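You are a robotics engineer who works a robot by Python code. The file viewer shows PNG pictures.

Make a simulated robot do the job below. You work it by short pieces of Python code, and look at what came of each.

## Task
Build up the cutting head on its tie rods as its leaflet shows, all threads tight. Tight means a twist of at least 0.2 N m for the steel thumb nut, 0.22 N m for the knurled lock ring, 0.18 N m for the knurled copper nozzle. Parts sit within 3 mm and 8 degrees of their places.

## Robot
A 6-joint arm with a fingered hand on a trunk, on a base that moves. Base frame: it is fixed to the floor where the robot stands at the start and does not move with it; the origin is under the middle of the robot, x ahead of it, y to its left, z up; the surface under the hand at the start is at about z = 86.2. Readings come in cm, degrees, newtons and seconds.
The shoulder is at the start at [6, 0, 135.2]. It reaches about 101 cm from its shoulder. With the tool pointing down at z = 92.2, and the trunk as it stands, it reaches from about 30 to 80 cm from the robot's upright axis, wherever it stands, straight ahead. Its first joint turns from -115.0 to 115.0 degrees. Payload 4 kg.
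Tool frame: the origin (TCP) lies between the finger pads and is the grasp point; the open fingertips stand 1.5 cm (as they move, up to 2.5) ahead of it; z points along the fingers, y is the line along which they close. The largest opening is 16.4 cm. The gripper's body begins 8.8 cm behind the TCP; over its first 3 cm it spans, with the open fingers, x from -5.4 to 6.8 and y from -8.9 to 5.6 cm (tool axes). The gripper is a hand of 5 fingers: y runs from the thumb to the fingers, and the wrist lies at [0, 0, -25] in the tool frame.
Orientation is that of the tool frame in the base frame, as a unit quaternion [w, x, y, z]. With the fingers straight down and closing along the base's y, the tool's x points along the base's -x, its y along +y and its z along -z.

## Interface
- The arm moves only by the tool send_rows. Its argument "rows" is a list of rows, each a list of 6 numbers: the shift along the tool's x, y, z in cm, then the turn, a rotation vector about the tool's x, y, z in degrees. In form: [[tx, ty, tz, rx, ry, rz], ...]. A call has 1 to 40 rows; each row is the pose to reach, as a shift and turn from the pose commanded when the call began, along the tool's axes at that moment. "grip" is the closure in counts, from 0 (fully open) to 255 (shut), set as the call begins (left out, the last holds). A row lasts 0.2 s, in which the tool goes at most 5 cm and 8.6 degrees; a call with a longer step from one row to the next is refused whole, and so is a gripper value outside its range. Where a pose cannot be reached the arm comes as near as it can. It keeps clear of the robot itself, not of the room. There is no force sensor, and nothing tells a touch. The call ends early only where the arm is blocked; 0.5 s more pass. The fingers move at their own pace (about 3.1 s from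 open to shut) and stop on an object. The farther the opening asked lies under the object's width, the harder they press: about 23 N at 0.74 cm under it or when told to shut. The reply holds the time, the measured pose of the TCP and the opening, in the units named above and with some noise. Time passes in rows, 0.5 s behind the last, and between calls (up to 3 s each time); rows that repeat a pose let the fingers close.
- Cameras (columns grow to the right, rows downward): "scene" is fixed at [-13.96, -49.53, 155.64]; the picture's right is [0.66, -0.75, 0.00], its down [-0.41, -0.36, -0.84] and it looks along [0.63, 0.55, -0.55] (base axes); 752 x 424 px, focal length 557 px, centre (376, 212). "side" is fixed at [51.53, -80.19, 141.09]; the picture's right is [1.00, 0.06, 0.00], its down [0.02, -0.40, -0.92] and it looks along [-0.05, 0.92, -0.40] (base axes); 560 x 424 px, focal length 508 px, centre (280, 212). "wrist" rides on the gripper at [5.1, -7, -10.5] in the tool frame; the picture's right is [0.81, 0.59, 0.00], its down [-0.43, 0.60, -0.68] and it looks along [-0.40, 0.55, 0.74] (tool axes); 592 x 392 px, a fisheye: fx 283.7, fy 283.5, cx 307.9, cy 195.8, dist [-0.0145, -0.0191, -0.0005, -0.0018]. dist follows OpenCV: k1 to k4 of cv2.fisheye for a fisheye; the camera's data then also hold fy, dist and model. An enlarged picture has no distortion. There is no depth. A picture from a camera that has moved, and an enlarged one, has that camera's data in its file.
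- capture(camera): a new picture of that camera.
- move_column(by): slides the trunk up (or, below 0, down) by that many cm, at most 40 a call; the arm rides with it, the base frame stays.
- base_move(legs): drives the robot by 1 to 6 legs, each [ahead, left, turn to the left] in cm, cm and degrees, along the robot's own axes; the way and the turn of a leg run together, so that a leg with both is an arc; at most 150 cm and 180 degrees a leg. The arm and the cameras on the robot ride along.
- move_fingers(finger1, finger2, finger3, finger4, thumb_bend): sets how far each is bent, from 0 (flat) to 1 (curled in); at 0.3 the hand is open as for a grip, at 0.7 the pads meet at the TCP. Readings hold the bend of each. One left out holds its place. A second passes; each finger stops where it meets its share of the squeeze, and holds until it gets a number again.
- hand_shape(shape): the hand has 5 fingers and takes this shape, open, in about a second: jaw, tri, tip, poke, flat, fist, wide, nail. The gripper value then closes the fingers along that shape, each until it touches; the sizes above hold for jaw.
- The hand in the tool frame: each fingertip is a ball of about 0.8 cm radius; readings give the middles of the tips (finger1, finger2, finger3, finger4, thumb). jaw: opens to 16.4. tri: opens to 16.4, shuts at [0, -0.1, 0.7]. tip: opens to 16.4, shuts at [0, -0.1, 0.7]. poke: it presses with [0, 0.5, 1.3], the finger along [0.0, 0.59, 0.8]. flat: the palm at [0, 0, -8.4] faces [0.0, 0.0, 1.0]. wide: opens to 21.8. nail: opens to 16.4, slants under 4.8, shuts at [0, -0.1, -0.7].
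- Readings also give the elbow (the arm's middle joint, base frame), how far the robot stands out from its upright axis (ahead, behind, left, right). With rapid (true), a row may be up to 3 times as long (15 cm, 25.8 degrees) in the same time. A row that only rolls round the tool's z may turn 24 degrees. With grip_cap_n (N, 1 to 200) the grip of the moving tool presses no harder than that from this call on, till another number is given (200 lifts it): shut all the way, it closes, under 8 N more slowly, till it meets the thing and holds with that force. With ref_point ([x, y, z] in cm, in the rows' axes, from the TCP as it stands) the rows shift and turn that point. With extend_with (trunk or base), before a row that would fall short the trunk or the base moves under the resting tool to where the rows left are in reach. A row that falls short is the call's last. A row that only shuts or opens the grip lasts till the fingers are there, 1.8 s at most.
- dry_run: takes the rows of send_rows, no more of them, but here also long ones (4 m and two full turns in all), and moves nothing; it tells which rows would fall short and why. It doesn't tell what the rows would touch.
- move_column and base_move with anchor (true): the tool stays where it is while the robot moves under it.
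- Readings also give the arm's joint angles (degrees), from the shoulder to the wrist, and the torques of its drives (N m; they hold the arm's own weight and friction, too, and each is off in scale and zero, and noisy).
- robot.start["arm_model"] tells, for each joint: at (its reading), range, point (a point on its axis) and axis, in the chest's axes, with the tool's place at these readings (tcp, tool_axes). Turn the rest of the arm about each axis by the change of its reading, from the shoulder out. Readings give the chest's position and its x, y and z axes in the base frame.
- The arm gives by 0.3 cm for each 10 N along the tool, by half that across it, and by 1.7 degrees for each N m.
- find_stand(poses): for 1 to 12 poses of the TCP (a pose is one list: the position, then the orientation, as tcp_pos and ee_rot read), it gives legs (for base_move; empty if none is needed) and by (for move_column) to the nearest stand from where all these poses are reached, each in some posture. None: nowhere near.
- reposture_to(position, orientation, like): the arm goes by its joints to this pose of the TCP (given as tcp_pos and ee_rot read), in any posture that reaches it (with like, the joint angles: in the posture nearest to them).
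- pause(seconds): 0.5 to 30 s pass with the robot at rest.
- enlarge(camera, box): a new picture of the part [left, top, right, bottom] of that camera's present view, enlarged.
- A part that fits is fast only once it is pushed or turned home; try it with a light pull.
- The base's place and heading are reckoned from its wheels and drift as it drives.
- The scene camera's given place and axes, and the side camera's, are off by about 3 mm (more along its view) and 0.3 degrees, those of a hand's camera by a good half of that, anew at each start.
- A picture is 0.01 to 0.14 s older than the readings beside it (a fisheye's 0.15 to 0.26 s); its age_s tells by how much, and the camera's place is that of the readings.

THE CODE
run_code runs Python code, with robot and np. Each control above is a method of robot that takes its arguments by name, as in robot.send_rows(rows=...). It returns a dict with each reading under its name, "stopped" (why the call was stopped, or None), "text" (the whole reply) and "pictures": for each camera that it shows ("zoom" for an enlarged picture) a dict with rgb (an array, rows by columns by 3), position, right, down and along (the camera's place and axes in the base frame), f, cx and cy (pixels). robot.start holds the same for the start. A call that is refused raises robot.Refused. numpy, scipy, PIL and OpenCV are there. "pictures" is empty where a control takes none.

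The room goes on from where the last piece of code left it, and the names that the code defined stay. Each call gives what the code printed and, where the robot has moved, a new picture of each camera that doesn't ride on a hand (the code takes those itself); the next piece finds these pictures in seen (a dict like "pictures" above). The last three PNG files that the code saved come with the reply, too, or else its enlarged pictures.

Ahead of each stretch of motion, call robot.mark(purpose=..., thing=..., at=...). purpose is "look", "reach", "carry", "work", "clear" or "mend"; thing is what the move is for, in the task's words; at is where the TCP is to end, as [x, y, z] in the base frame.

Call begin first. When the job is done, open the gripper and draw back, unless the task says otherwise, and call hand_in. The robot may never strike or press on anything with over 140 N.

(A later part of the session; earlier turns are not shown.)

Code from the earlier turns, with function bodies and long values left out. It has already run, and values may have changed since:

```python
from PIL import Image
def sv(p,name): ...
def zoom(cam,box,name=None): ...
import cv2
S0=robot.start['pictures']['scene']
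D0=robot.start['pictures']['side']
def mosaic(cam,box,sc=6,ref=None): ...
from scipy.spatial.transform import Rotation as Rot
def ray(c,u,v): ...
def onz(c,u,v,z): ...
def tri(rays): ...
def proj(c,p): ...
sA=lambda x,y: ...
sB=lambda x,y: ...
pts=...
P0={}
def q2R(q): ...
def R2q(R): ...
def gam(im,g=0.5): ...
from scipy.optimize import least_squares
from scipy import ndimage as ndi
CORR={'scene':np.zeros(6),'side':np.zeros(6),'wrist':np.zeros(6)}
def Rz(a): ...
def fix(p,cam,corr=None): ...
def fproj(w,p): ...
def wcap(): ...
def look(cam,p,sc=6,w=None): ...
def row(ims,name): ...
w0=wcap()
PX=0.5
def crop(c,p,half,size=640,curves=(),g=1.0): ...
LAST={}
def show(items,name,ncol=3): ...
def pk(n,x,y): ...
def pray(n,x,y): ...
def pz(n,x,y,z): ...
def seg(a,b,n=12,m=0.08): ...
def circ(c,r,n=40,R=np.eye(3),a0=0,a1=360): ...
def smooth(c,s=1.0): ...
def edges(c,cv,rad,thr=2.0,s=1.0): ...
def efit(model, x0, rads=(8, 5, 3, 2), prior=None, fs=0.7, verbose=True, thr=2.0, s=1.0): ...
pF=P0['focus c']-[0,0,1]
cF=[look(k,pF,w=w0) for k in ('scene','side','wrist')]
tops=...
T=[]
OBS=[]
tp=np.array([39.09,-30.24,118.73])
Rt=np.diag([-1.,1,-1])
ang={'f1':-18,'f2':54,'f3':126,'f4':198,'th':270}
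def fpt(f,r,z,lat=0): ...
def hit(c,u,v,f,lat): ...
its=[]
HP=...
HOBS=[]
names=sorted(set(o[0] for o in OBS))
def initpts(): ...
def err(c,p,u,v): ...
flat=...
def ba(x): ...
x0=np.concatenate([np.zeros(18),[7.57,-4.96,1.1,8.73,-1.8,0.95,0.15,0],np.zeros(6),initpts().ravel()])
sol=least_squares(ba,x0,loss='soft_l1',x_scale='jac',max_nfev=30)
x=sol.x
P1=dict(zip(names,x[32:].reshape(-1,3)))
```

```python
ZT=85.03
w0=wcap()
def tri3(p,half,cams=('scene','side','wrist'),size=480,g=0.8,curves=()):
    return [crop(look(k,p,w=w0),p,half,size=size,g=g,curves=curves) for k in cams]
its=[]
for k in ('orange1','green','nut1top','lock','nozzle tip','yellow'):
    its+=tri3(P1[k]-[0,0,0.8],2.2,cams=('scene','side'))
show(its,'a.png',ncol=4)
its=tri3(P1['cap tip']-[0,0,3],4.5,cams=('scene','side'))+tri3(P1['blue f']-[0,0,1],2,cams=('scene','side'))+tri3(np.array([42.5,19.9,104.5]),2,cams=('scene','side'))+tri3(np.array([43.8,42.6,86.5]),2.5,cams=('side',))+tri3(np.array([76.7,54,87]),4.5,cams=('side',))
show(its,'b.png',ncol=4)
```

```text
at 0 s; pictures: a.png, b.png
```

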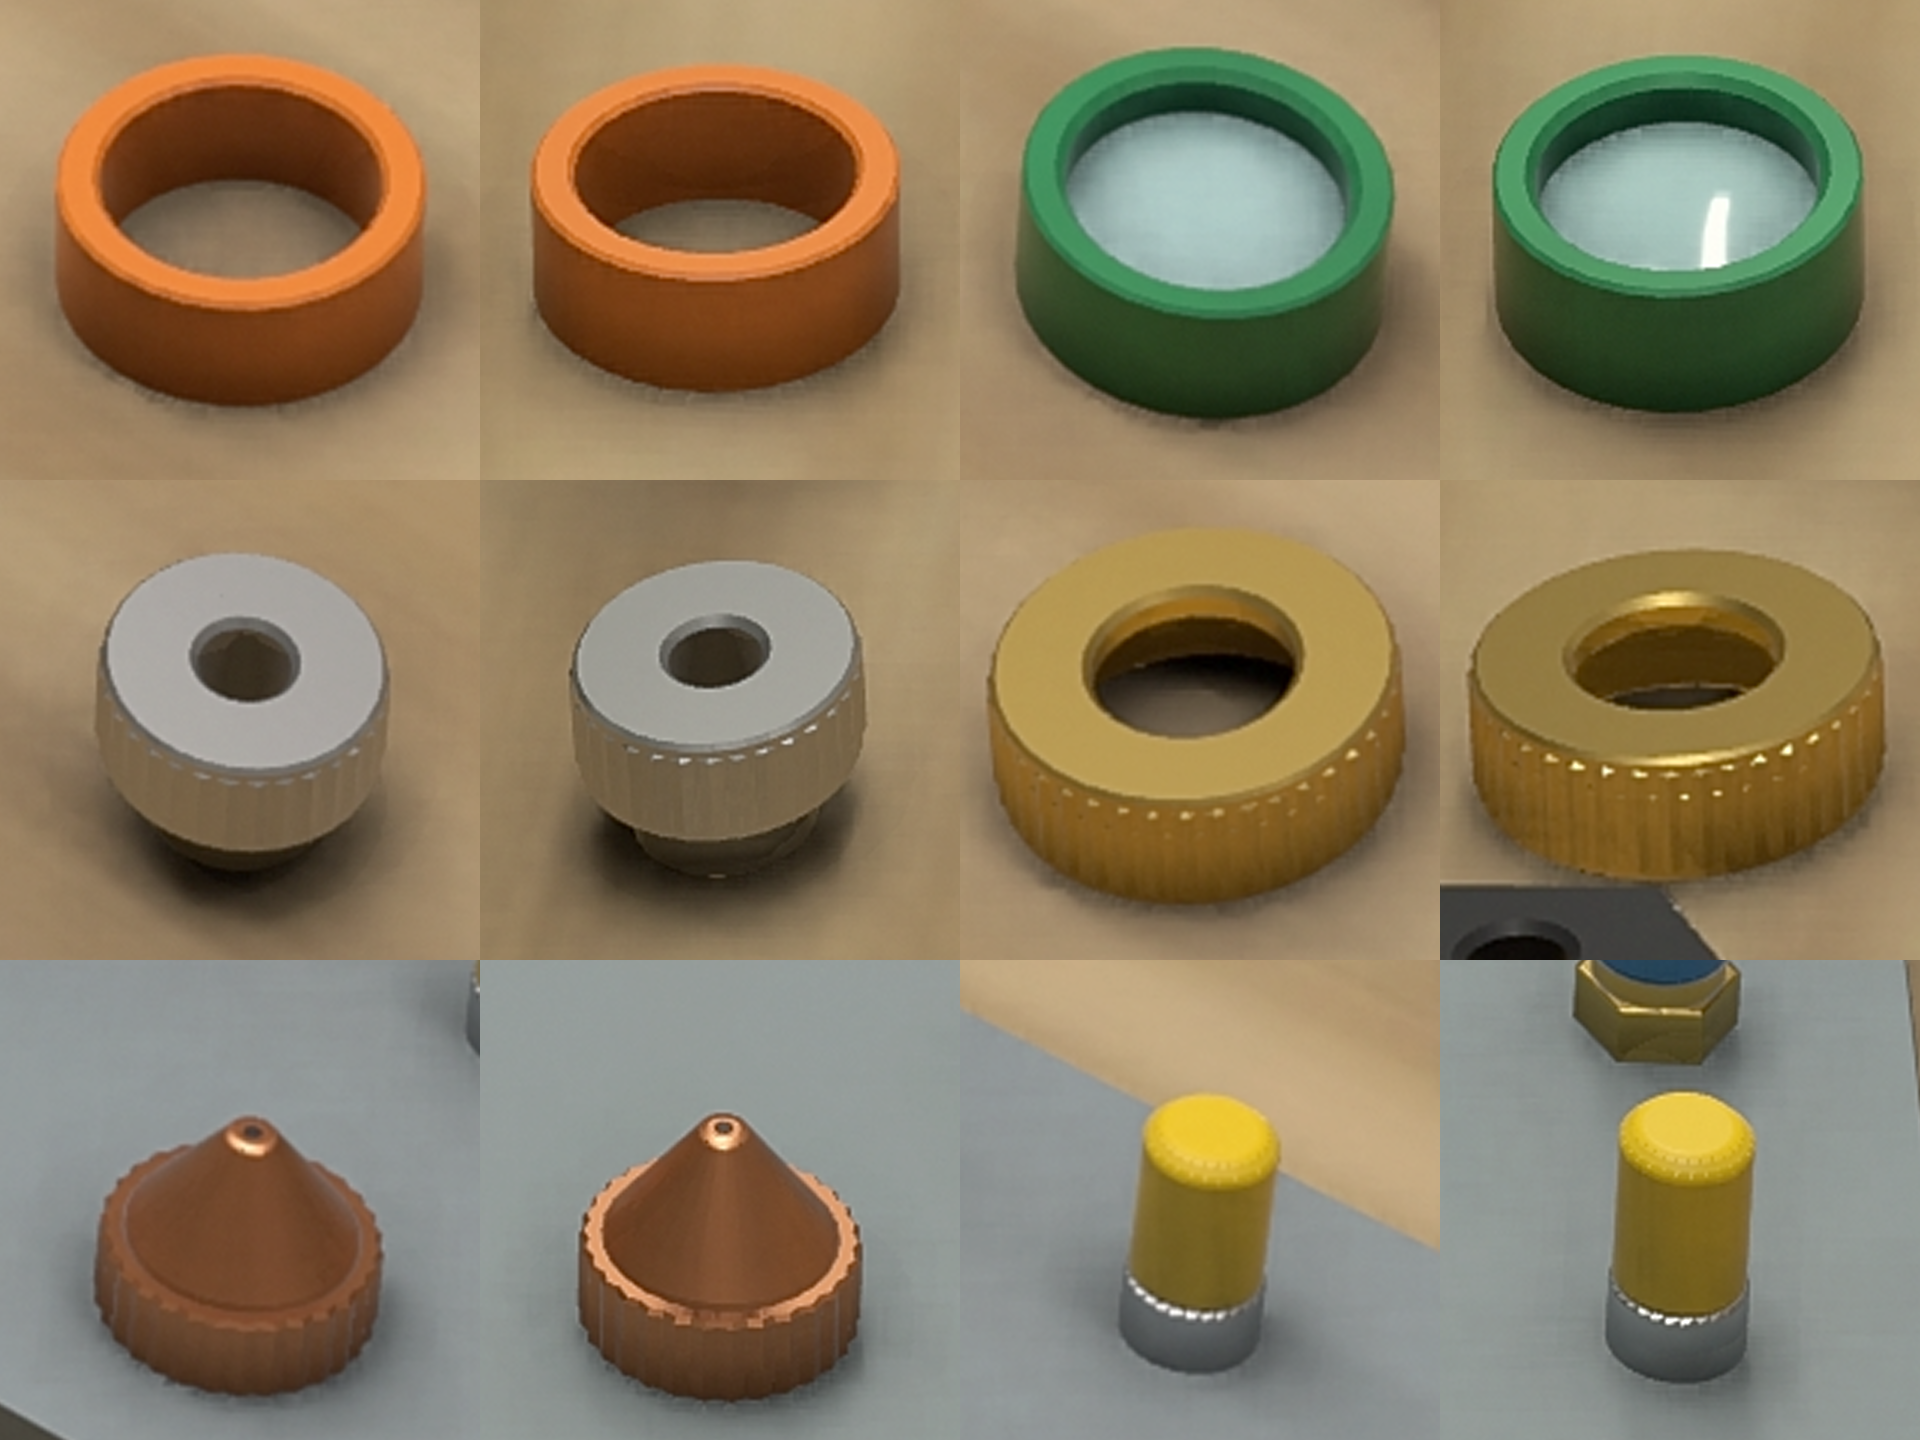

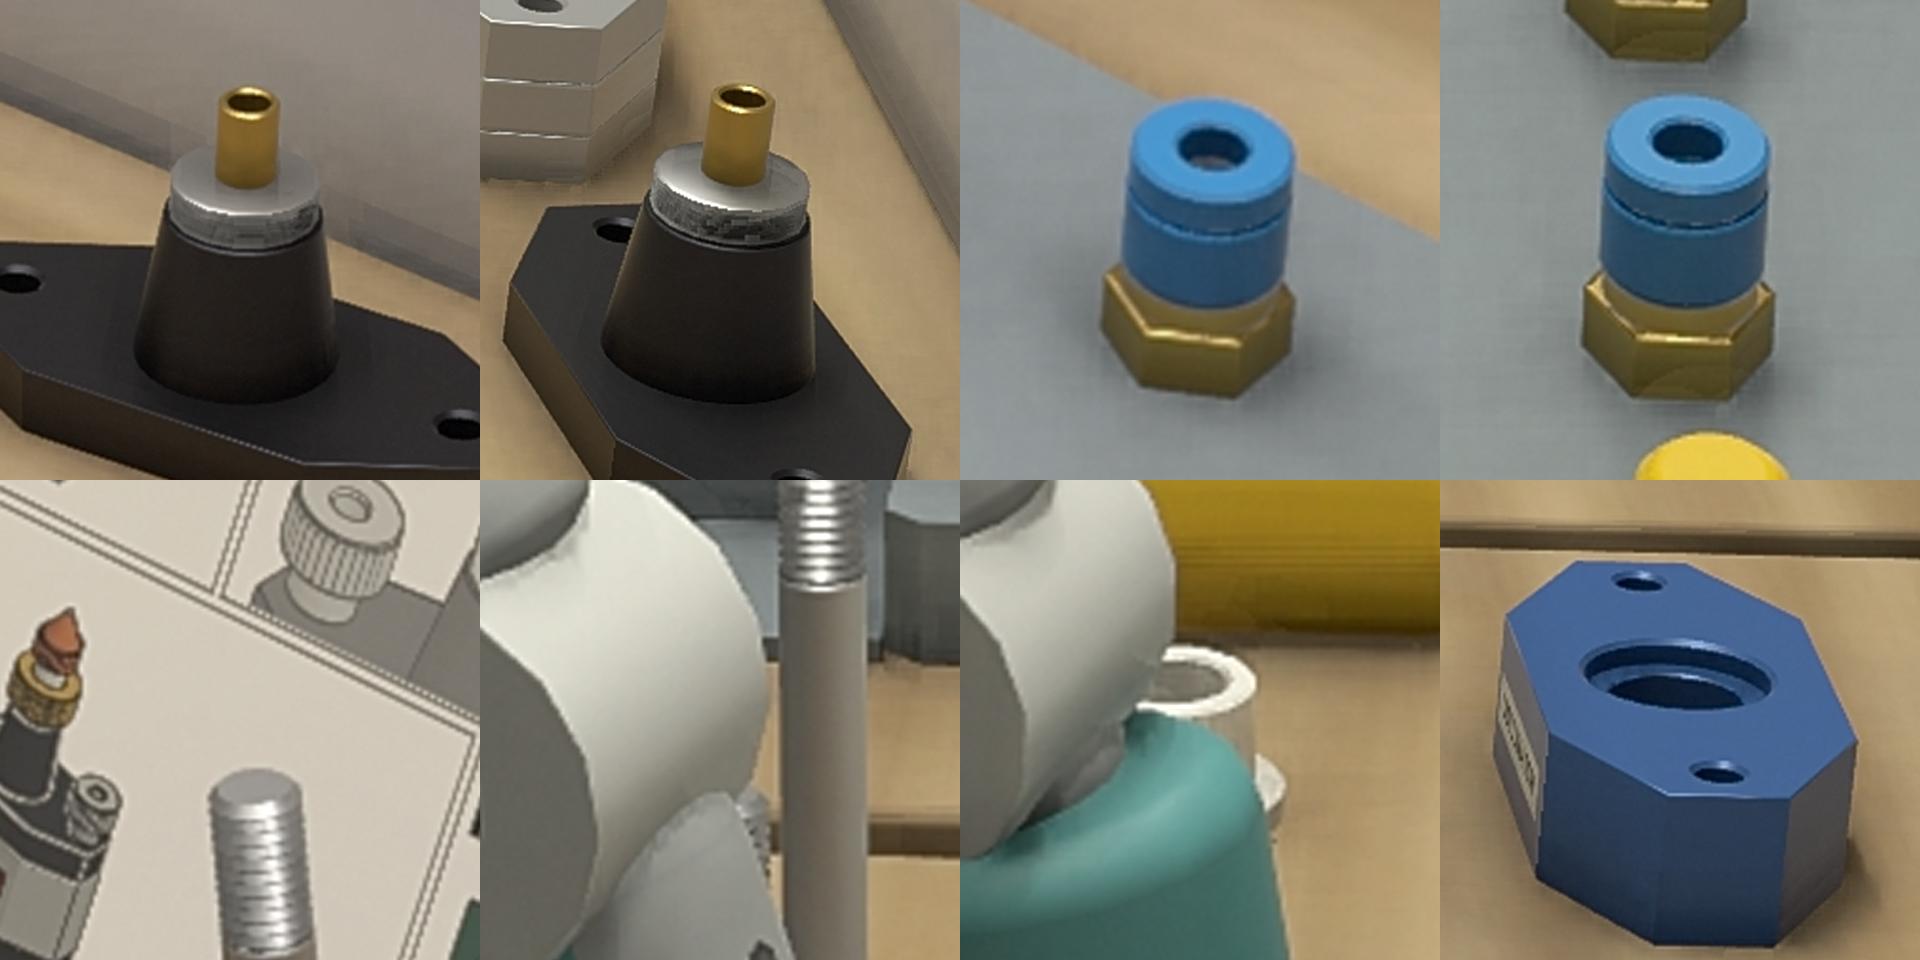

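```python
def silh(c,p,r,z0,z1,R=np.eye(3),n=10,r1=None):
    # two silhouette lines of a cylinder with axis R[:,2] through p
    ax=R[:,2]; v=c['position']-(np.asarray(p)+ax*(z0+z1)/2); v=v-ax*(v@ax); d=np.linalg.norm(v); v/=d; s=np.cross(ax,v)
    k=min(r/d,0.99); r1=r if r1 is None else r1
    return [seg(p+ax*z0+r*(sg*s*np.sqrt(1-k*k)+v*k),p+ax*z1+r1*(sg*s*np.sqrt(1-k*k)+v*k),n) for sg in (1,-1)]
def arc(c,p,r,near=True,R=np.eye(3),n=24,span=80):
    v=R.T@(c['position']-p); a=np.degrees(np.arctan2(v[1],v[0]))+(0 if near else 180)
    return circ(p,r,n,R,a-span,a+span)
EZ=np.array([0,0,1.])
def cyl(c,p,r,z0,z1,R=np.eye(3),ch=0.04,bottom=True):
    p=np.asarray(p,float); ax=R[:,2]
    out=silh(c,p,r,z0,z1,R)+[arc(c,p+ax*z1,r-ch,False,R)]
    if bottom: out.append(arc(c,p+ax*z0,r-ch/2,True,R))
    return out
PART={}
def fitcyl(nm,xy,r,z0,z1,cams,rin=None,freez0=False,rads=(8,5,3,2)):
    cs=[look(k,[xy[0],xy[1],(z0+z1)/2],w=w0) for k in cams]
    def model(x):
        out=[]
        for c in cs:
            out+=[(c,cv) for cv in cyl(c,[x[0],x[1],0],x[2],x[3],x[4])]
            if rin: out.append((c,circ([x[0],x[1],x[4]],x[5])))
        return out
    x0=[xy[0],xy[1],r,z0,z1,rin or 0]
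    x=efit(model,x0,rads=rads,prior=lambda x:np.array([(x[3]-z0)/(0.3 if freez0 else 0.01),(x[5]-x0[5])/0.2,(x[4]-z1)/0.2]))
    print(nm,x); PART[nm]=x
    return [crop(c,[x[0],x[1],(x[3]+x[4])/2],x[2]*1.5+0.3,size=320,curves=[cv for cc,cv in model(x) if cc is c]) for c in cs]
A3=('scene','side','wrist')
its=[]
its+=fitcyl('orange1',P1['orange1'],1.62,ZT,86.3,A3,1.25)
its+=fitcyl('green',P1['green'],1.62,ZT,86.45,A3,1.3)
its+=fitcyl('nut1',P1['nut1top'],1.27,86.0,87.0,A3,0.47,True)
its+=fitcyl('lock',P1['lock'],1.8,ZT,86.35,A3,0.95)
its+=fitcyl('nut2',pz0:=onz(fix(S0,'scene'),450+231/4,883/4,87.0),1.27,86.0,87.0,('scene','wrist'),0.47,True)
its+=fitcyl('gold',onz(fix(S0,'scene'),450+78/4,840/4,86.45),1.62,ZT,86.45,('scene','wrist'),1.3)
its+=fitcyl('orange2',onz(fix(S0,'scene'),450+347/4,951/4,86.3),1.62,ZT,86.3,('scene','wrist'),1.25)
its+=fitcyl('nozzle',P1['nozzle tip'],1.28,86.5,87.4,A3,None,True)
its+=fitcyl('yellow',P1['yellow'],0.62,86.5,88.95,A3,None,True)
show(its,'a.png',ncol=6)
```

```text
fit: n 322 of 324 med 0.28 in1px 0.96
orange1 [44.08 -1.39  1.69 85.04 86.28  1.3 ]
  fit: n 319 of 324 med 0.32 in1px 0.90
green [ 44.15 -12.39   1.69  85.04  86.44   1.4 ]
  fit: n 311 of 324 med 0.42 in1px 0.91
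nut1 [ 36.48 -16.48   1.31  85.9   86.97   0.5 ]
  fit: n 321 of 324 med 0.41 in1px 0.91
lock [35.25  7.55  1.88 85.04 86.29  1.01]
  fit: n 213 of 216 med 0.27 in1px 0.96
nut2 [81.85 -3.96  1.34 85.67 86.65  0.41]
  fit: n 151 of 216 med 0.54 in1px 0.71
gold [80.28  4.87  1.46 85.03 86.44  1.44]
  fit: n 138 of 216 med 0.60 in1px 0.70
orange2 [ 80.58 -11.97   1.53  85.03  86.33   1.18]
  fit: n 199 of 204 med 0.30 in1px 0.91
nozzle [ 52.28 -11.2    1.3   86.67  87.51   0.  ]
  fit: n 202 of 204 med 0.50 in1px 0.87
yellow [ 57.28 -11.25   0.62  86.58  88.93   0.  ]
at 0 s; pictures: a.png
```

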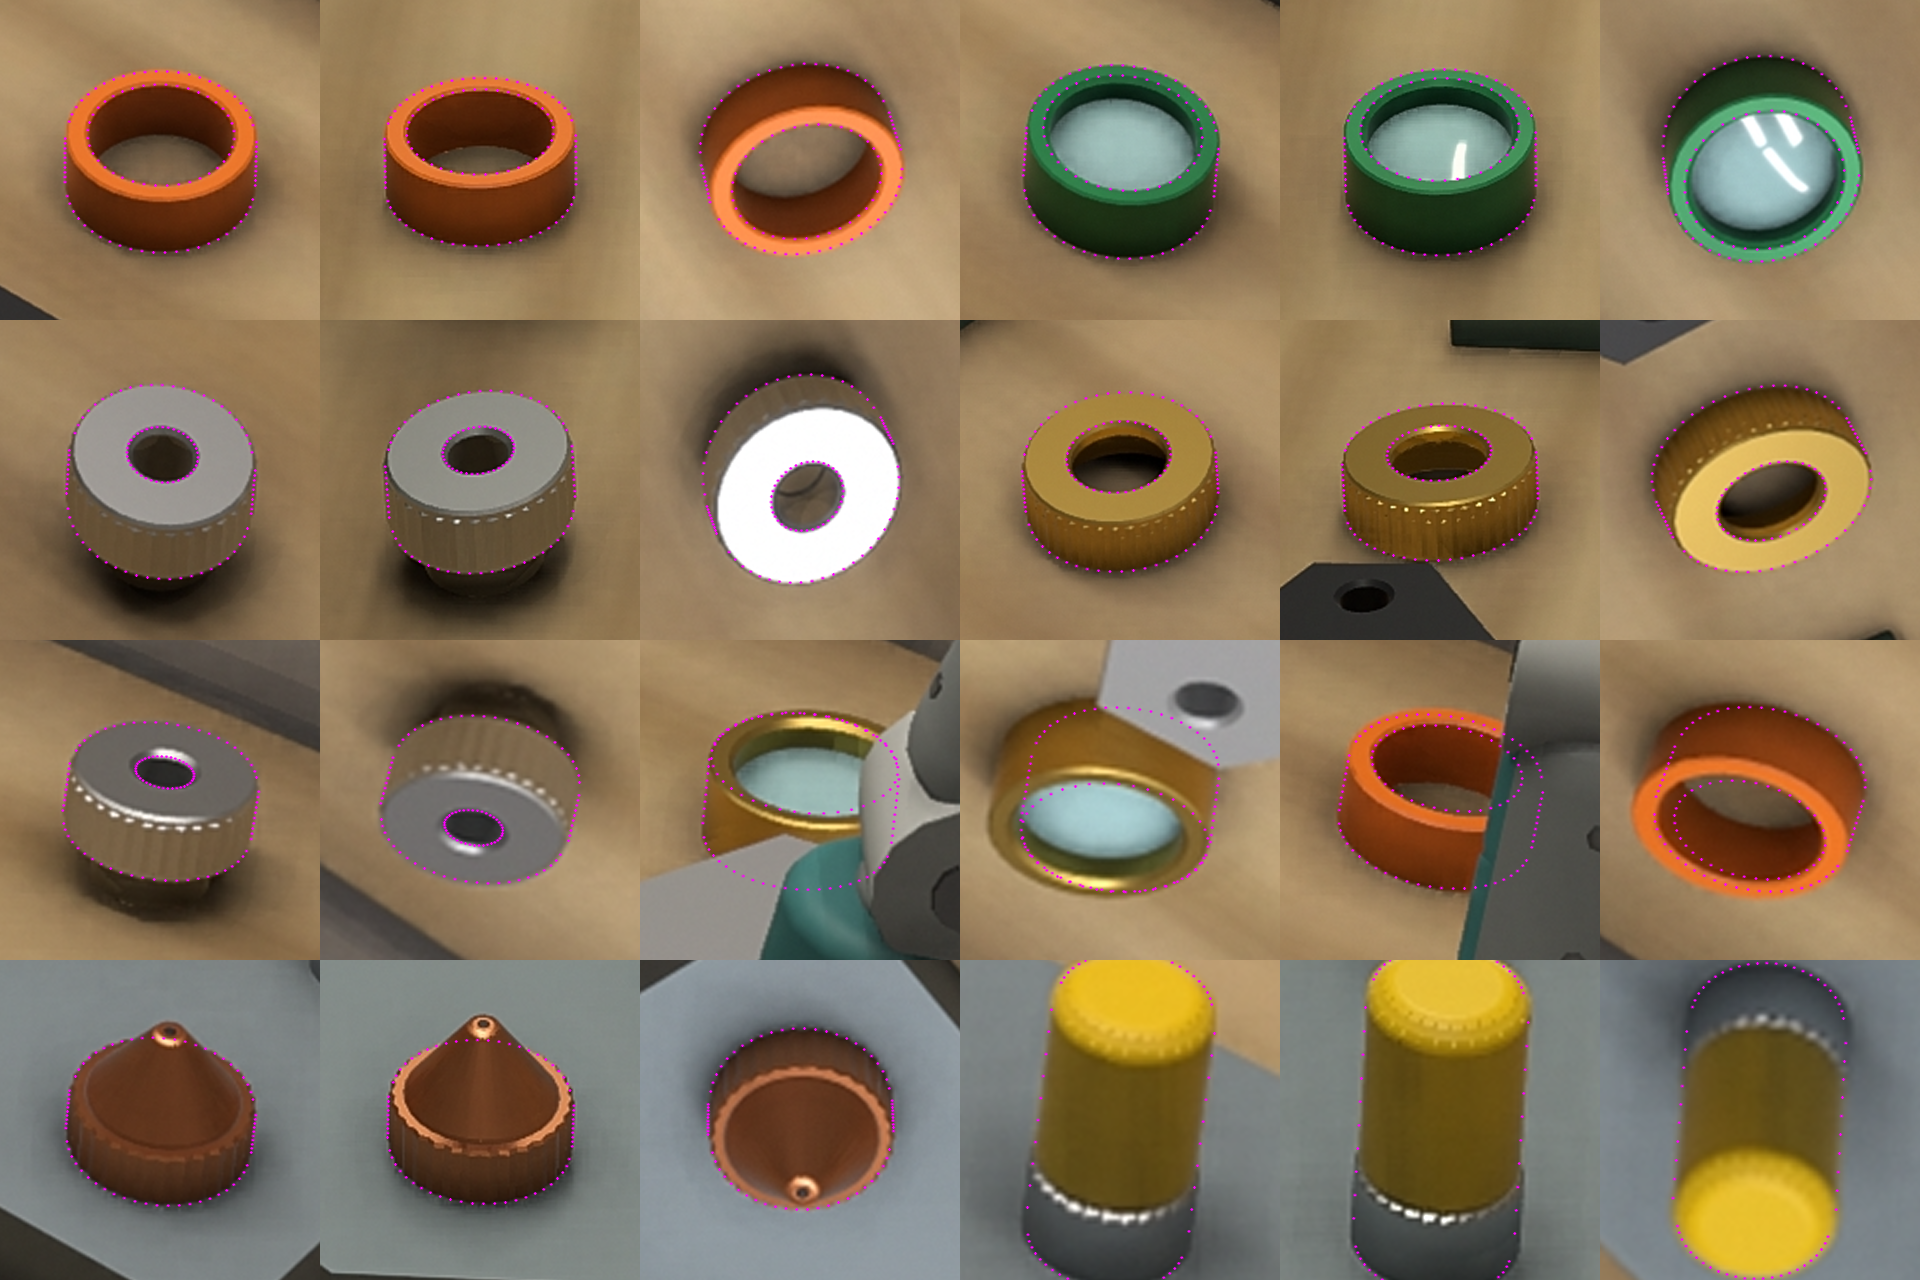

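```python
HA,HB,HC,HD,HR=5.87,1.08,2.77,2.98,4.8
def octa(d=(HA,HB,HC,HD)):
    a,b,c,e=d; return np.array([[b,a],[-b,a],[-c,e],[-c,-e],[-b,-a],[b,-a],[c,-e],[c,e]])
def prism(c,p,R,poly,h,n=10,bottom=True,vert=True):
    # p = centre of the top face; poly counter-clockwise
    T=np.c_[poly,np.zeros(len(poly))]@R.T+p; B=T-R[:,2]*h; out=[]; m=len(T); vis=[]
    for i in range(m):
        e=T[(i+1)%m]-T[i]; nrm=np.cross(e,R[:,2]); v=c['position']-T[i]; vis.append(nrm@v/np.linalg.norm(nrm)/np.linalg.norm(v)>0.08)
    for i in range(m):
        out.append(seg(T[i],T[(i+1)%m],n))
        if bottom and vis[i]: out.append(seg(B[i],B[(i+1)%m],n))
        if vert and (vis[i] or vis[i-1]): out.append(seg(T[i],B[i],n))
    return out
class Fixed:
    pass
def housing(c,p,R,h,d=(HA,HB,HC,HD),holes=True,ref=None,**k):
    return prism(c,p,R,octa(d),h,**k)+([circ(p+R[:,1]*s*HR,0.52,20,R) for s in (1,-1)] if holes else [])
def fith(nm,p,yaw,h,cams,freed=False,rads=(8,5,3,2),sc=5):
    cs=[look(k,np.array(p)-[0,0,h/2],sc=sc,w=w0) for k in cams]
    def model(x):
        return [(c,cv) for c in cs for cv in housing(c,x[:3],Rz(x[3]),x[4],x[5:9])]
    x0=np.array(list(p)+[yaw,h,HA,HB,HC,HD])
    x=efit(model,x0,rads=rads,prior=lambda x:np.r_[(x[5:9]-x0[5:9])/(0.3 if freed else 0.001),(x[2]-x[4]-ZT)/0.01,(x[4]-h)/(0.3 if len(cams)>1 else 0.002)])
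    print(nm,x); PART[nm]=x
    return [crop(c,x[:3]-[0,0,h/2],7,size=480,curves=[cv for cc,cv in model(x) if cc is c],g=0.7) for c in cs]
its=fith('focus',[35.33,-4.9,88.03],2.1,3.0,A3,True)
its+=fith('greyB',[70.0,0.3,88.54],-80,3.5,A3,True,rads=(12,8,5,3,2))
its+=fith('greyA',[78.97,32.45,88.54],-5,3.5,('scene','side'))
its+=fith('cap',[79.8,17.25,86.38],8.3,1.35,('scene','side'))
its+=fith('blue',[76.7,54.2,88.04],0,3.0,('side',),rads=(12,8,5,3,2))
show(its,'a.png',ncol=4)
its=[crop(look('side',[40,23,88],sc=4.5),[40,23,88],11,size=900),crop(look('scene',[42,19,88],sc=4.5),[42,19,88],9,size=900)]
show(its,'b.png')
```

```text
fit: n 596 of 610 med 0.47 in1px 0.91
focus [35.34 -4.89 88.02  2.14  2.97  5.89  1.09  2.79  2.99]
  fit: n 475 of 610 med 0.34 in1px 0.88
greyB [ 69.97   0.23  88.59 -79.81   3.57   5.91   1.09   2.8    3.02]
  fit: n 328 of 420 med 0.78 in1px 0.60
greyA [78.99 32.45 88.49 -5.18  3.48  5.87  1.08  2.77  2.98]
  fit: n 345 of 400 med 0.68 in1px 0.71
cap [79.83 17.23 86.3   7.68  1.3   5.87  1.08  2.77  2.98]
  fit: n 195 of 210 med 0.42 in1px 0.88
blue [76.51 53.72 88.03  0.26  3.    5.87  1.08  2.77  2.98]
at 0 s; pictures: a.png, b.png
```

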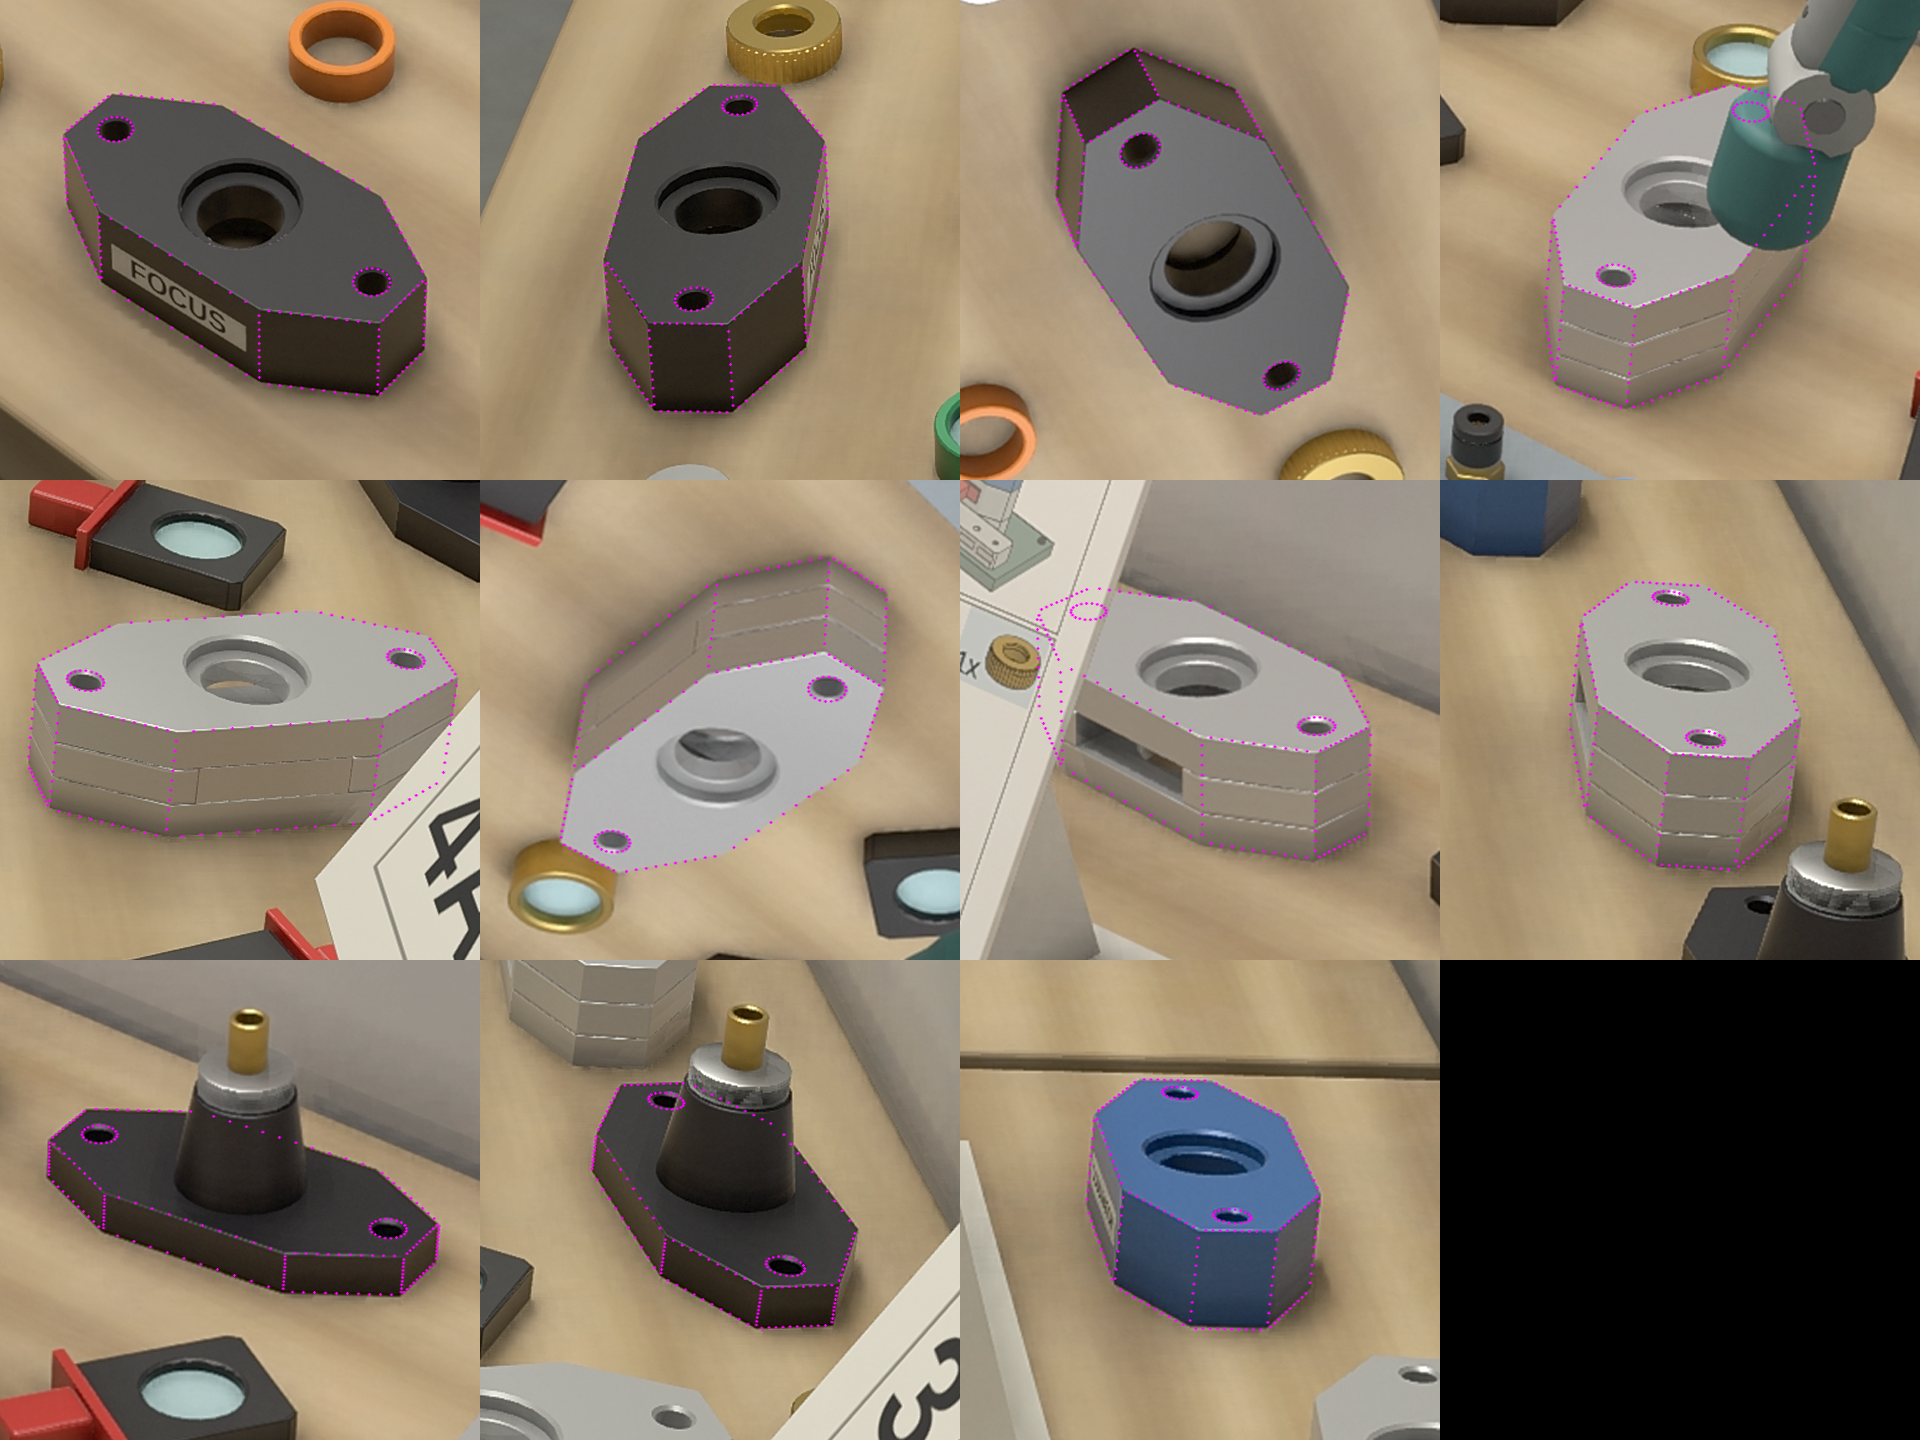

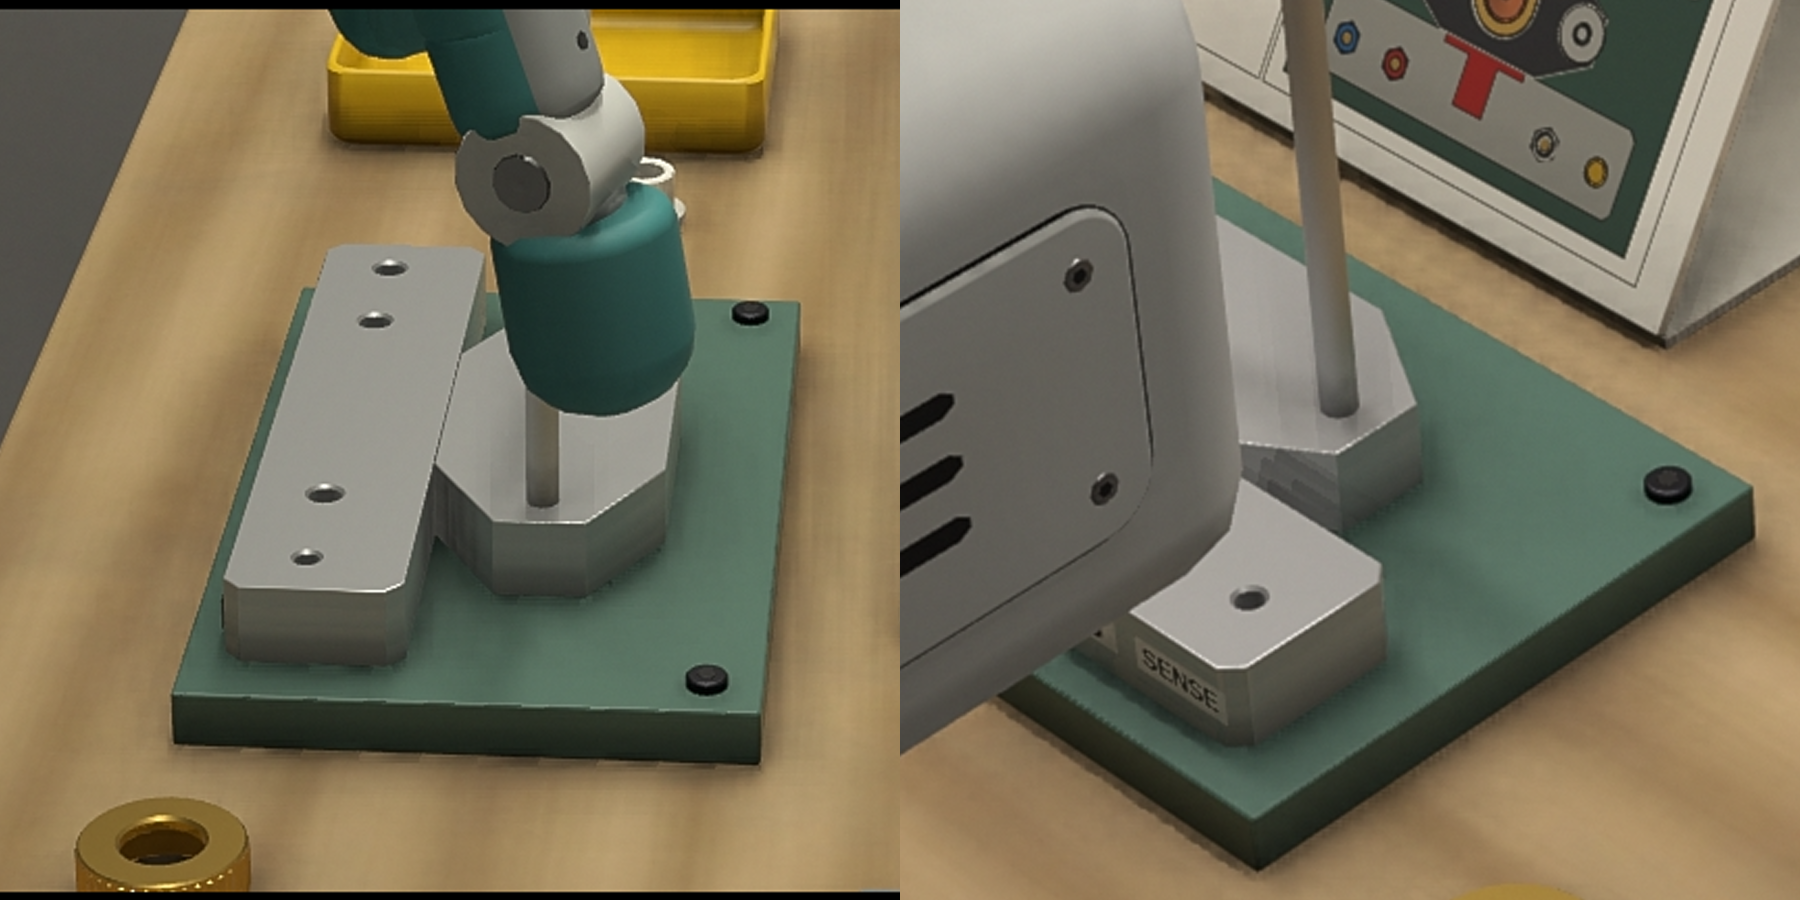

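```python
HA,HB,HC,HD=5.9,1.09,2.8,3.0
for nm,a,b in (('hole4',(307,556),(1249,598)),('oct1',(493,522),(1338,453)),('oct2',(586,522),(1417,405)),('oct3',(666,469),(1382,311)),('rodbase',(543,500),(1339,407)),('pl1',(172,694),(1257,816)),('pl2',(760,713),(1752,487)),('man',(384,592),(1381,581))):
    print(nm,tri([pray('b',*a),pray('b',*b)]))
for nm,a in (('h3',(325,493)),('h2',(375,320)),('h1',(390,268)),('h4',(307,556)),('m1',(224,578)),('m2',(403,583)),('m3',(485,254)),('m4',(328,251))): print(nm,pz('b',*a,88.33))
for a in ((304,289),(800,302),(172,694),(760,713)): print(pz('b',*a,86.33))
# rod tips
cs=look('scene',[42.5,24.7,103.8]); cd=look('side',[42.5,24.7,103.8])
its=[crop(cs,[42.5,19.9,103.5],1.5,480),crop(cs,[42.5,29.5,103.5],1.5,480),crop(cd,[42.5,19.9,103.5],1.5,480),crop(cd,[42.5,29.5,103.5],1.5,480)]
its+=tri3(np.array([69.5,12.5,85.6]),5,cams=('scene','side'))+tri3(np.array([69,-10.3,85.6]),5,cams=('scene','wrist'))
its+=tri3(np.array([77,32.5,87]),3.2,cams=('scene',),g=0.7)+tri3(np.array([38.1,-4.8,86.5]),2,cams=('side',))+tri3(np.array([66,19,112]),3,cams=('scene','side'))
show(its,'a.png',ncol=4)
```

```text
hole4 (array([37.3 , 16.69, 88.37]), [0.01425051356826748, 0.014250513568240046])
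oct1 (array([41.46, 18.72, 88.35]), [0.022214109106361134, 0.0222141091063595])
oct2 (array([43.63, 18.76, 88.35]), [0.03207304343942945, 0.03207304343940488])
oct3 (array([45.36, 21.66, 88.32]), [0.021702895386000672, 0.021702895386004135])
rodbase (array([42.54, 19.88, 88.34]), [0.006596470507655791, 0.006596470507655993])
pl1 (array([34.55, 13.62, 86.41]), [0.02706512506346241, 0.02706512506347177])
pl2 (array([47.96, 13.68, 86.3 ]), [0.0215927131878087, 0.021592713187823614])
man (array([39.28, 15.12, 88.38]), [0.011612579321049412, 0.011612579321046552])
h3 [37.32 19.94 88.33]
h2 [37.42 29.52 88.33]
h1 [37.45 32.69 88.33]
h4 [37.29 16.79 88.33]
m1 [35.52 15.62 88.33]
m2 [39.66 15.63 88.33]
m3 [39.86 33.72 88.33]
m4 [35.69 33.65 88.33]
[34.75 35.48 86.33]
[48.17 35.48 86.33]
[34.52 13.71 86.33]
[47.97 13.67 86.33]
at 0 s; pictures: a.png
```

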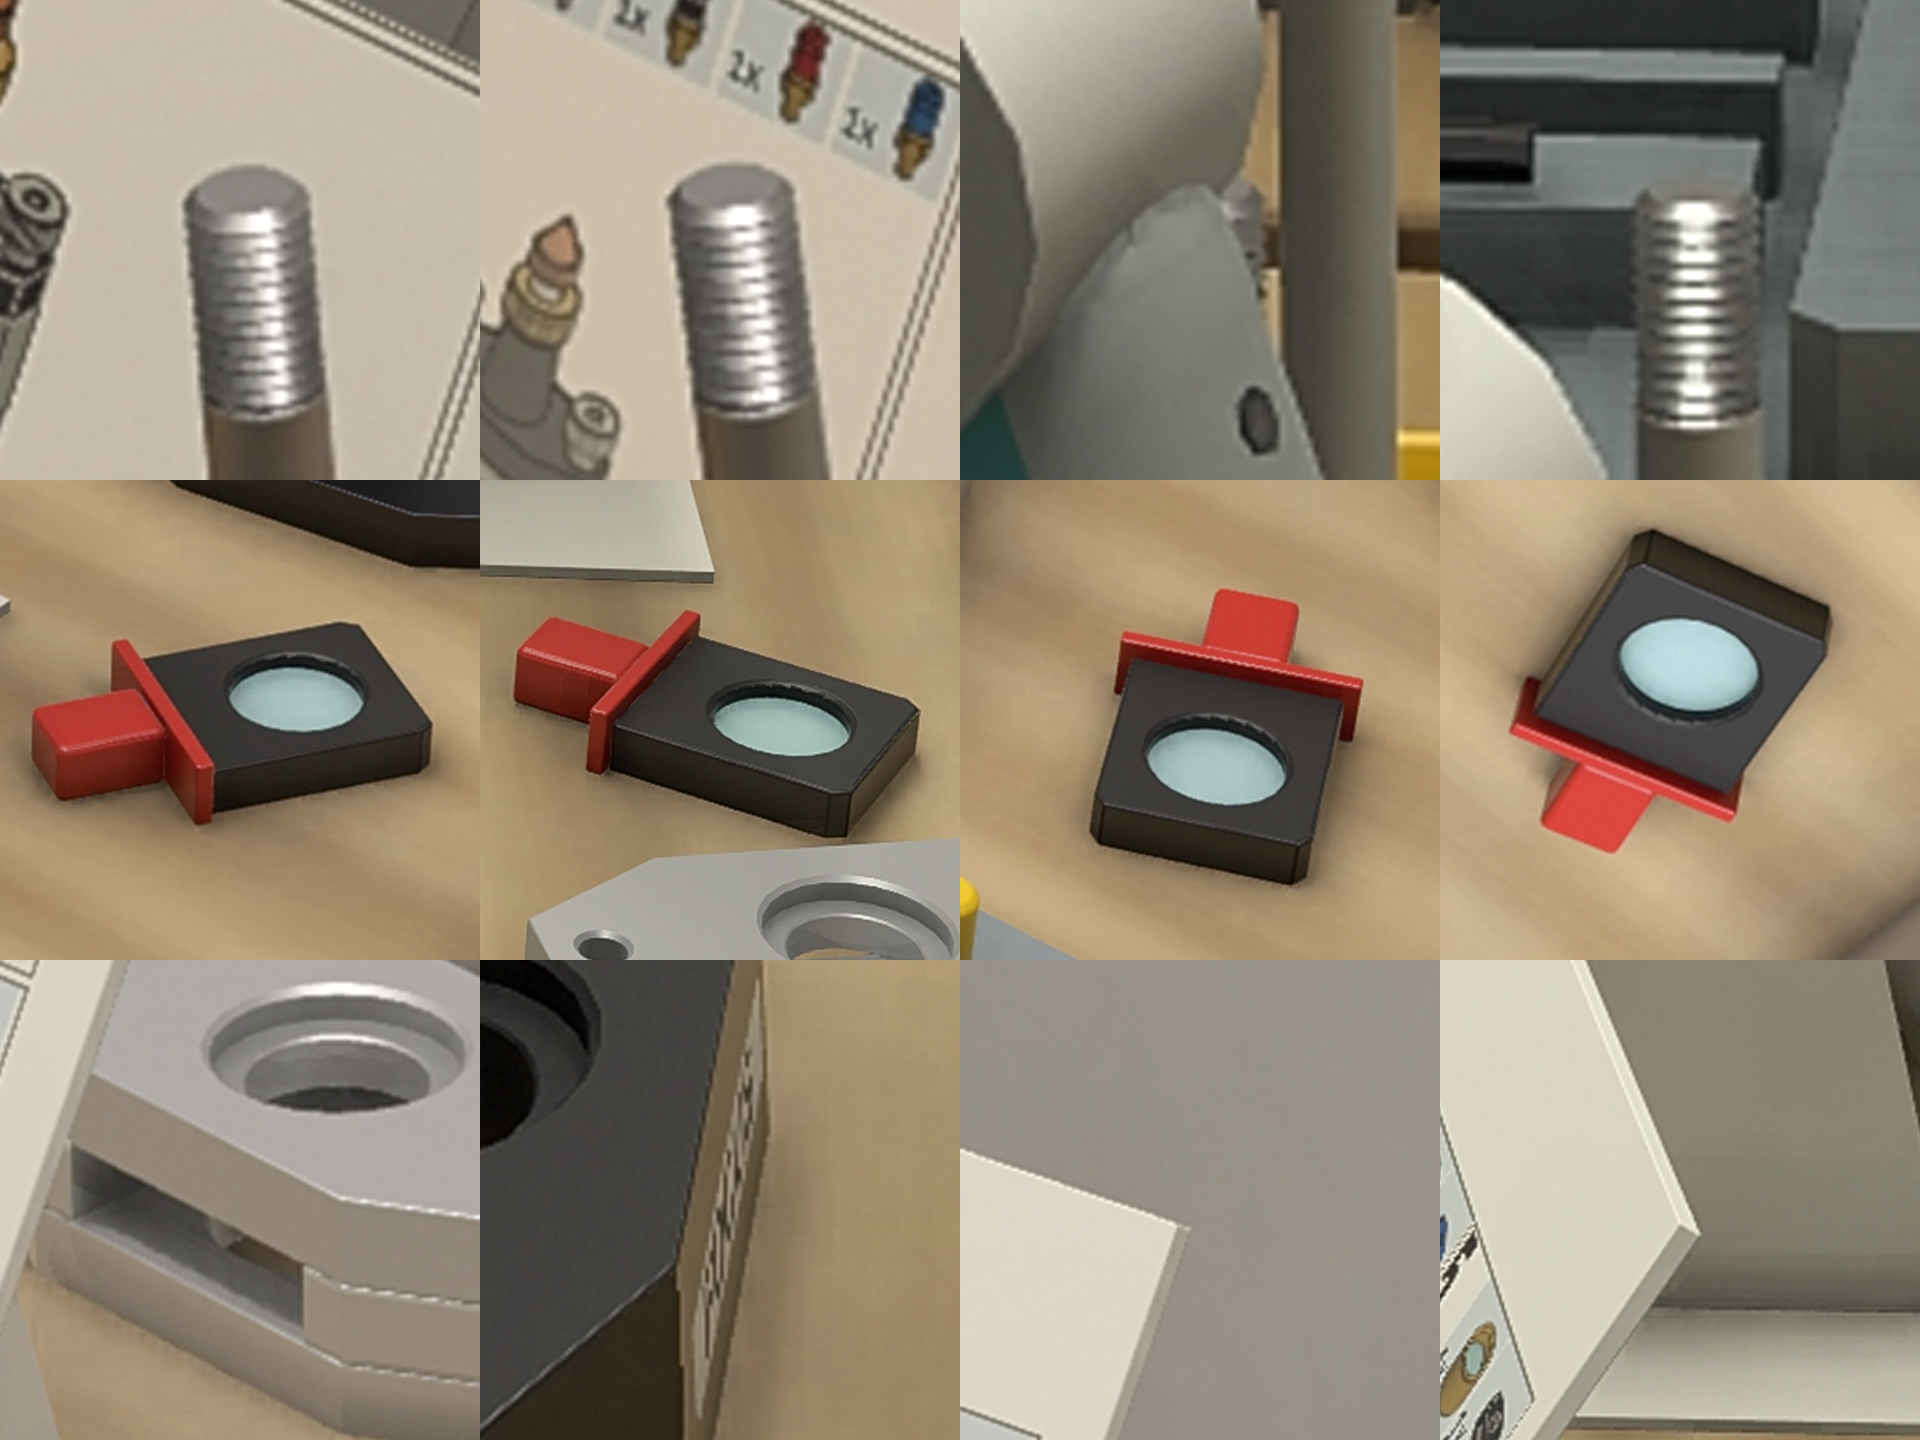

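```python
print('rod2 tip',tri([pray('a',731,187),pray('a',1696,192)]))
o,d=pray('a',245,188); print('rod1 tip',o+d*(42.54-o[0])/d[0])
print('leaf top',tri([pray('a',1190,1229),pray('a',1699,1234)]))
for nm,a,b in (('hand far top',(33,709),(552,618)),('hand near top',(62,752),(517,653)),('hand near bot',(62,799),(515,700)),('hand root near top',(163,731),(613,680)),('fl far top',(121,641),(693,611)),('fl near top',(204,767),(598,712)),('fl near bot',(204,823),(595,773)),
   ('body near top',(213,773),(613,726)),('body near bot',(213,811),(611,766)),('end near top',(421,737),(829,795)),('end near bot',(421,772),(825,835)),('end2',(431,723),(850,793)),('end far',(358,625),(919,712)),('end far2',(340,622),(908,700)),('body far top',(146,659),(699,638))):
    print(nm,*tri([pray('a',*a),pray('a',*b)]))
# slot of greyA on its -x face
xa=PART['greyA']; Ra=Rz(xa[3])
def onplane(r,p,n): o,d=r; return o+d*((p-o)@n)/(d@n)
for a in ((72,1146),(72,1218),(303,1266),(303,1328),(340,1197),(340,1272),(340,1364)):
    q=onplane(pray('a',*a),xa[:3]-Ra[:,0]*HC,Ra[:,0]); print(Ra.T@(q-xa[:3]))
```

```text
rod2 tip (array([ 42.61,  29.47, 103.84]), [0.0070844718919834725, 0.007084471891981487])
rod1 tip [ 42.54  19.85 103.88]
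leaf top (array([ 66.33,  19.45, 111.41]), [0.022262717951118616, 0.022262717951135793])
hand far top [66.32 15.48 86.19] [0.01161595704272034, 0.011615957042736252]
hand near top [65.42 13.96 86.22] [0.017360420087437295, 0.017360420087433343]
hand near bot [65.46 13.97 85.05] [0.0026677577762950553, 0.0026677577762898473]
hand root near top [67.28 12.8  86.32] [0.01182252821482971, 0.011822528214823082]
fl far top [69.28 15.53 86.41] [0.034365167819386415, 0.034365167819378074]
fl near top [66.77 11.34 86.38] [0.017687782741612684, 0.01768778274163631]
fl near bot [66.83 11.32 84.94] [0.0022590691614273414, 0.0022590691613932627]
body near top [67.11 11.35 86.05] [0.016965943482090136, 0.016965943482096978]
body near bot [67.14 11.34 85.09] [0.02044424605532588, 0.02044424605534236]
end near top [71.13  9.06 85.94] [0.053011667962696664, 0.05301166796269808]
end near bot [71.14  9.01 85.05] [0.029582779853503834, 0.029582779853516556]
end2 [71.57  9.13 85.99] [0.02040000911172431, 0.020400009111738865]
end far [73.57 12.51 85.94] [0.008111090512075947, 0.008111090512082848]
end far2 [73.39 12.86 85.99] [0.017484296901243215, 0.017484296901222145]
body far top [69.35 14.91 86.15] [0.0011729563005874477, 0.0011729563005752023]
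[-2.8   2.3  -1.34]
[-2.8   2.33 -2.46]
[-2.8  -2.21 -1.33]
[-2.8  -2.21 -2.27]
[-2.8  -2.93 -0.  ]
[-2.8  -2.92 -1.13]
[-2.8  -2.92 -2.52]
at 0 s; pictures: none, as the robot has not moved
```

```python
Sc=fix(S0,'scene'); Dc=fix(D0,'side')
# far wall from its floor line, then back wall from the room corner
for a in ((70+197/6,130+826/6),(70+750/6,130+845/6)): print('floor line',onz(Dc,*a,0))
yf=onz(Dc,70+750/6,130+845/6,0)[1]
for a in ((290+521/5,50+2/5),(290+512/5,50+130/5)):
    o,d=ray(Dc,*a); print('corner',o+d*(yf-o[1])/d[1])
print('table back',onz(Dc,*sB(1213,97),ZT),onz(Dc,*sB(1445,520),ZT),onz(Sc,450+797/6,150+580/6,ZT))
print('sign corner',tri([ray(Sc,450+854/6,150+535/6),ray(Dc,*sB(1189,822))]))
o,d=ray(Sc,450+870/4,250/4); print('sign top',o+d*(-21.5-o[1])/d[1])
# wall by texture
def sweep(c1,c2,ys,zs,xs):
    Y,Z=np.meshgrid(ys,zs); out=[]
    g=[]
    for c in (c1,c2):
        im=np.asarray(c['rgb'],float).mean(2); g.append(im)
    for x in xs:
        P=np.stack([np.full_like(Y,x),Y,Z],-1); v=[]
        for c,im in zip((c1,c2),g):
            q=proj(c,P)-PX; a=ndi.map_coordinates(im,[q[...,1],q[...,0]],order=1); a=ndi.gaussian_filter(a,2)-ndi.gaussian_filter(a,12); v.append((a-a.mean())/a.std())
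        out.append((v[0]*v[1]).mean())
    return np.array(out)
c1=look('scene',[88,40,100],sc=3); c2=look('side',[88,40,100],sc=3)
xs=np.arange(85,92,0.25); print(np.c_[xs,sweep(c1,c2,np.arange(15,36,.15),np.arange(95,112,.15),xs)].T)
its=[crop(look('scene',[17,-10,120],sc=2),[17,-10,120],12,640),crop(look('side',[17,-5,120],sc=2),[17,-5,120],16,640),crop(look('wrist',[80,-20,90],sc=3,w=w0),[84,-15,88],12,640)]
show(its,'a.png')
```

```text
floor line [-61.21 159.45   0.  ]
floor line [ -9.45 159.11   0.  ]
corner [ 88.26 159.11 116.58]
corner [ 88.45 159.11 105.41]
table back [86.52 68.15 85.03] [86.45 17.22 85.03] [ 85.91 -19.86  85.03]
sign corner (array([ 65.44, -27.11, 101.68]), [0.010713864066985346, 0.010713864066965317])
sign top [104.59 -21.5  120.41]
[[85.   85.25 85.5  85.75 86.   86.25 86.5  86.75 87.   87.25 87.5  87.75 88.   88.25 88.5  88.75 89.   89.25 89.5  89.75 90.   90.25 90.5  90.75 91.   91.25
  91.5  91.75]
 [ 0.06  0.17  0.2   0.17  0.14  0.08  0.05  0.12  0.32  0.41  0.25  0.08 -0.04 -0.1  -0.09 -0.05  0.    0.05  0.06  0.04  0.04  0.06  0.08  0.09  0.09  0.07
   0.08  0.1 ]]
at 0 s; pictures: a.png
```

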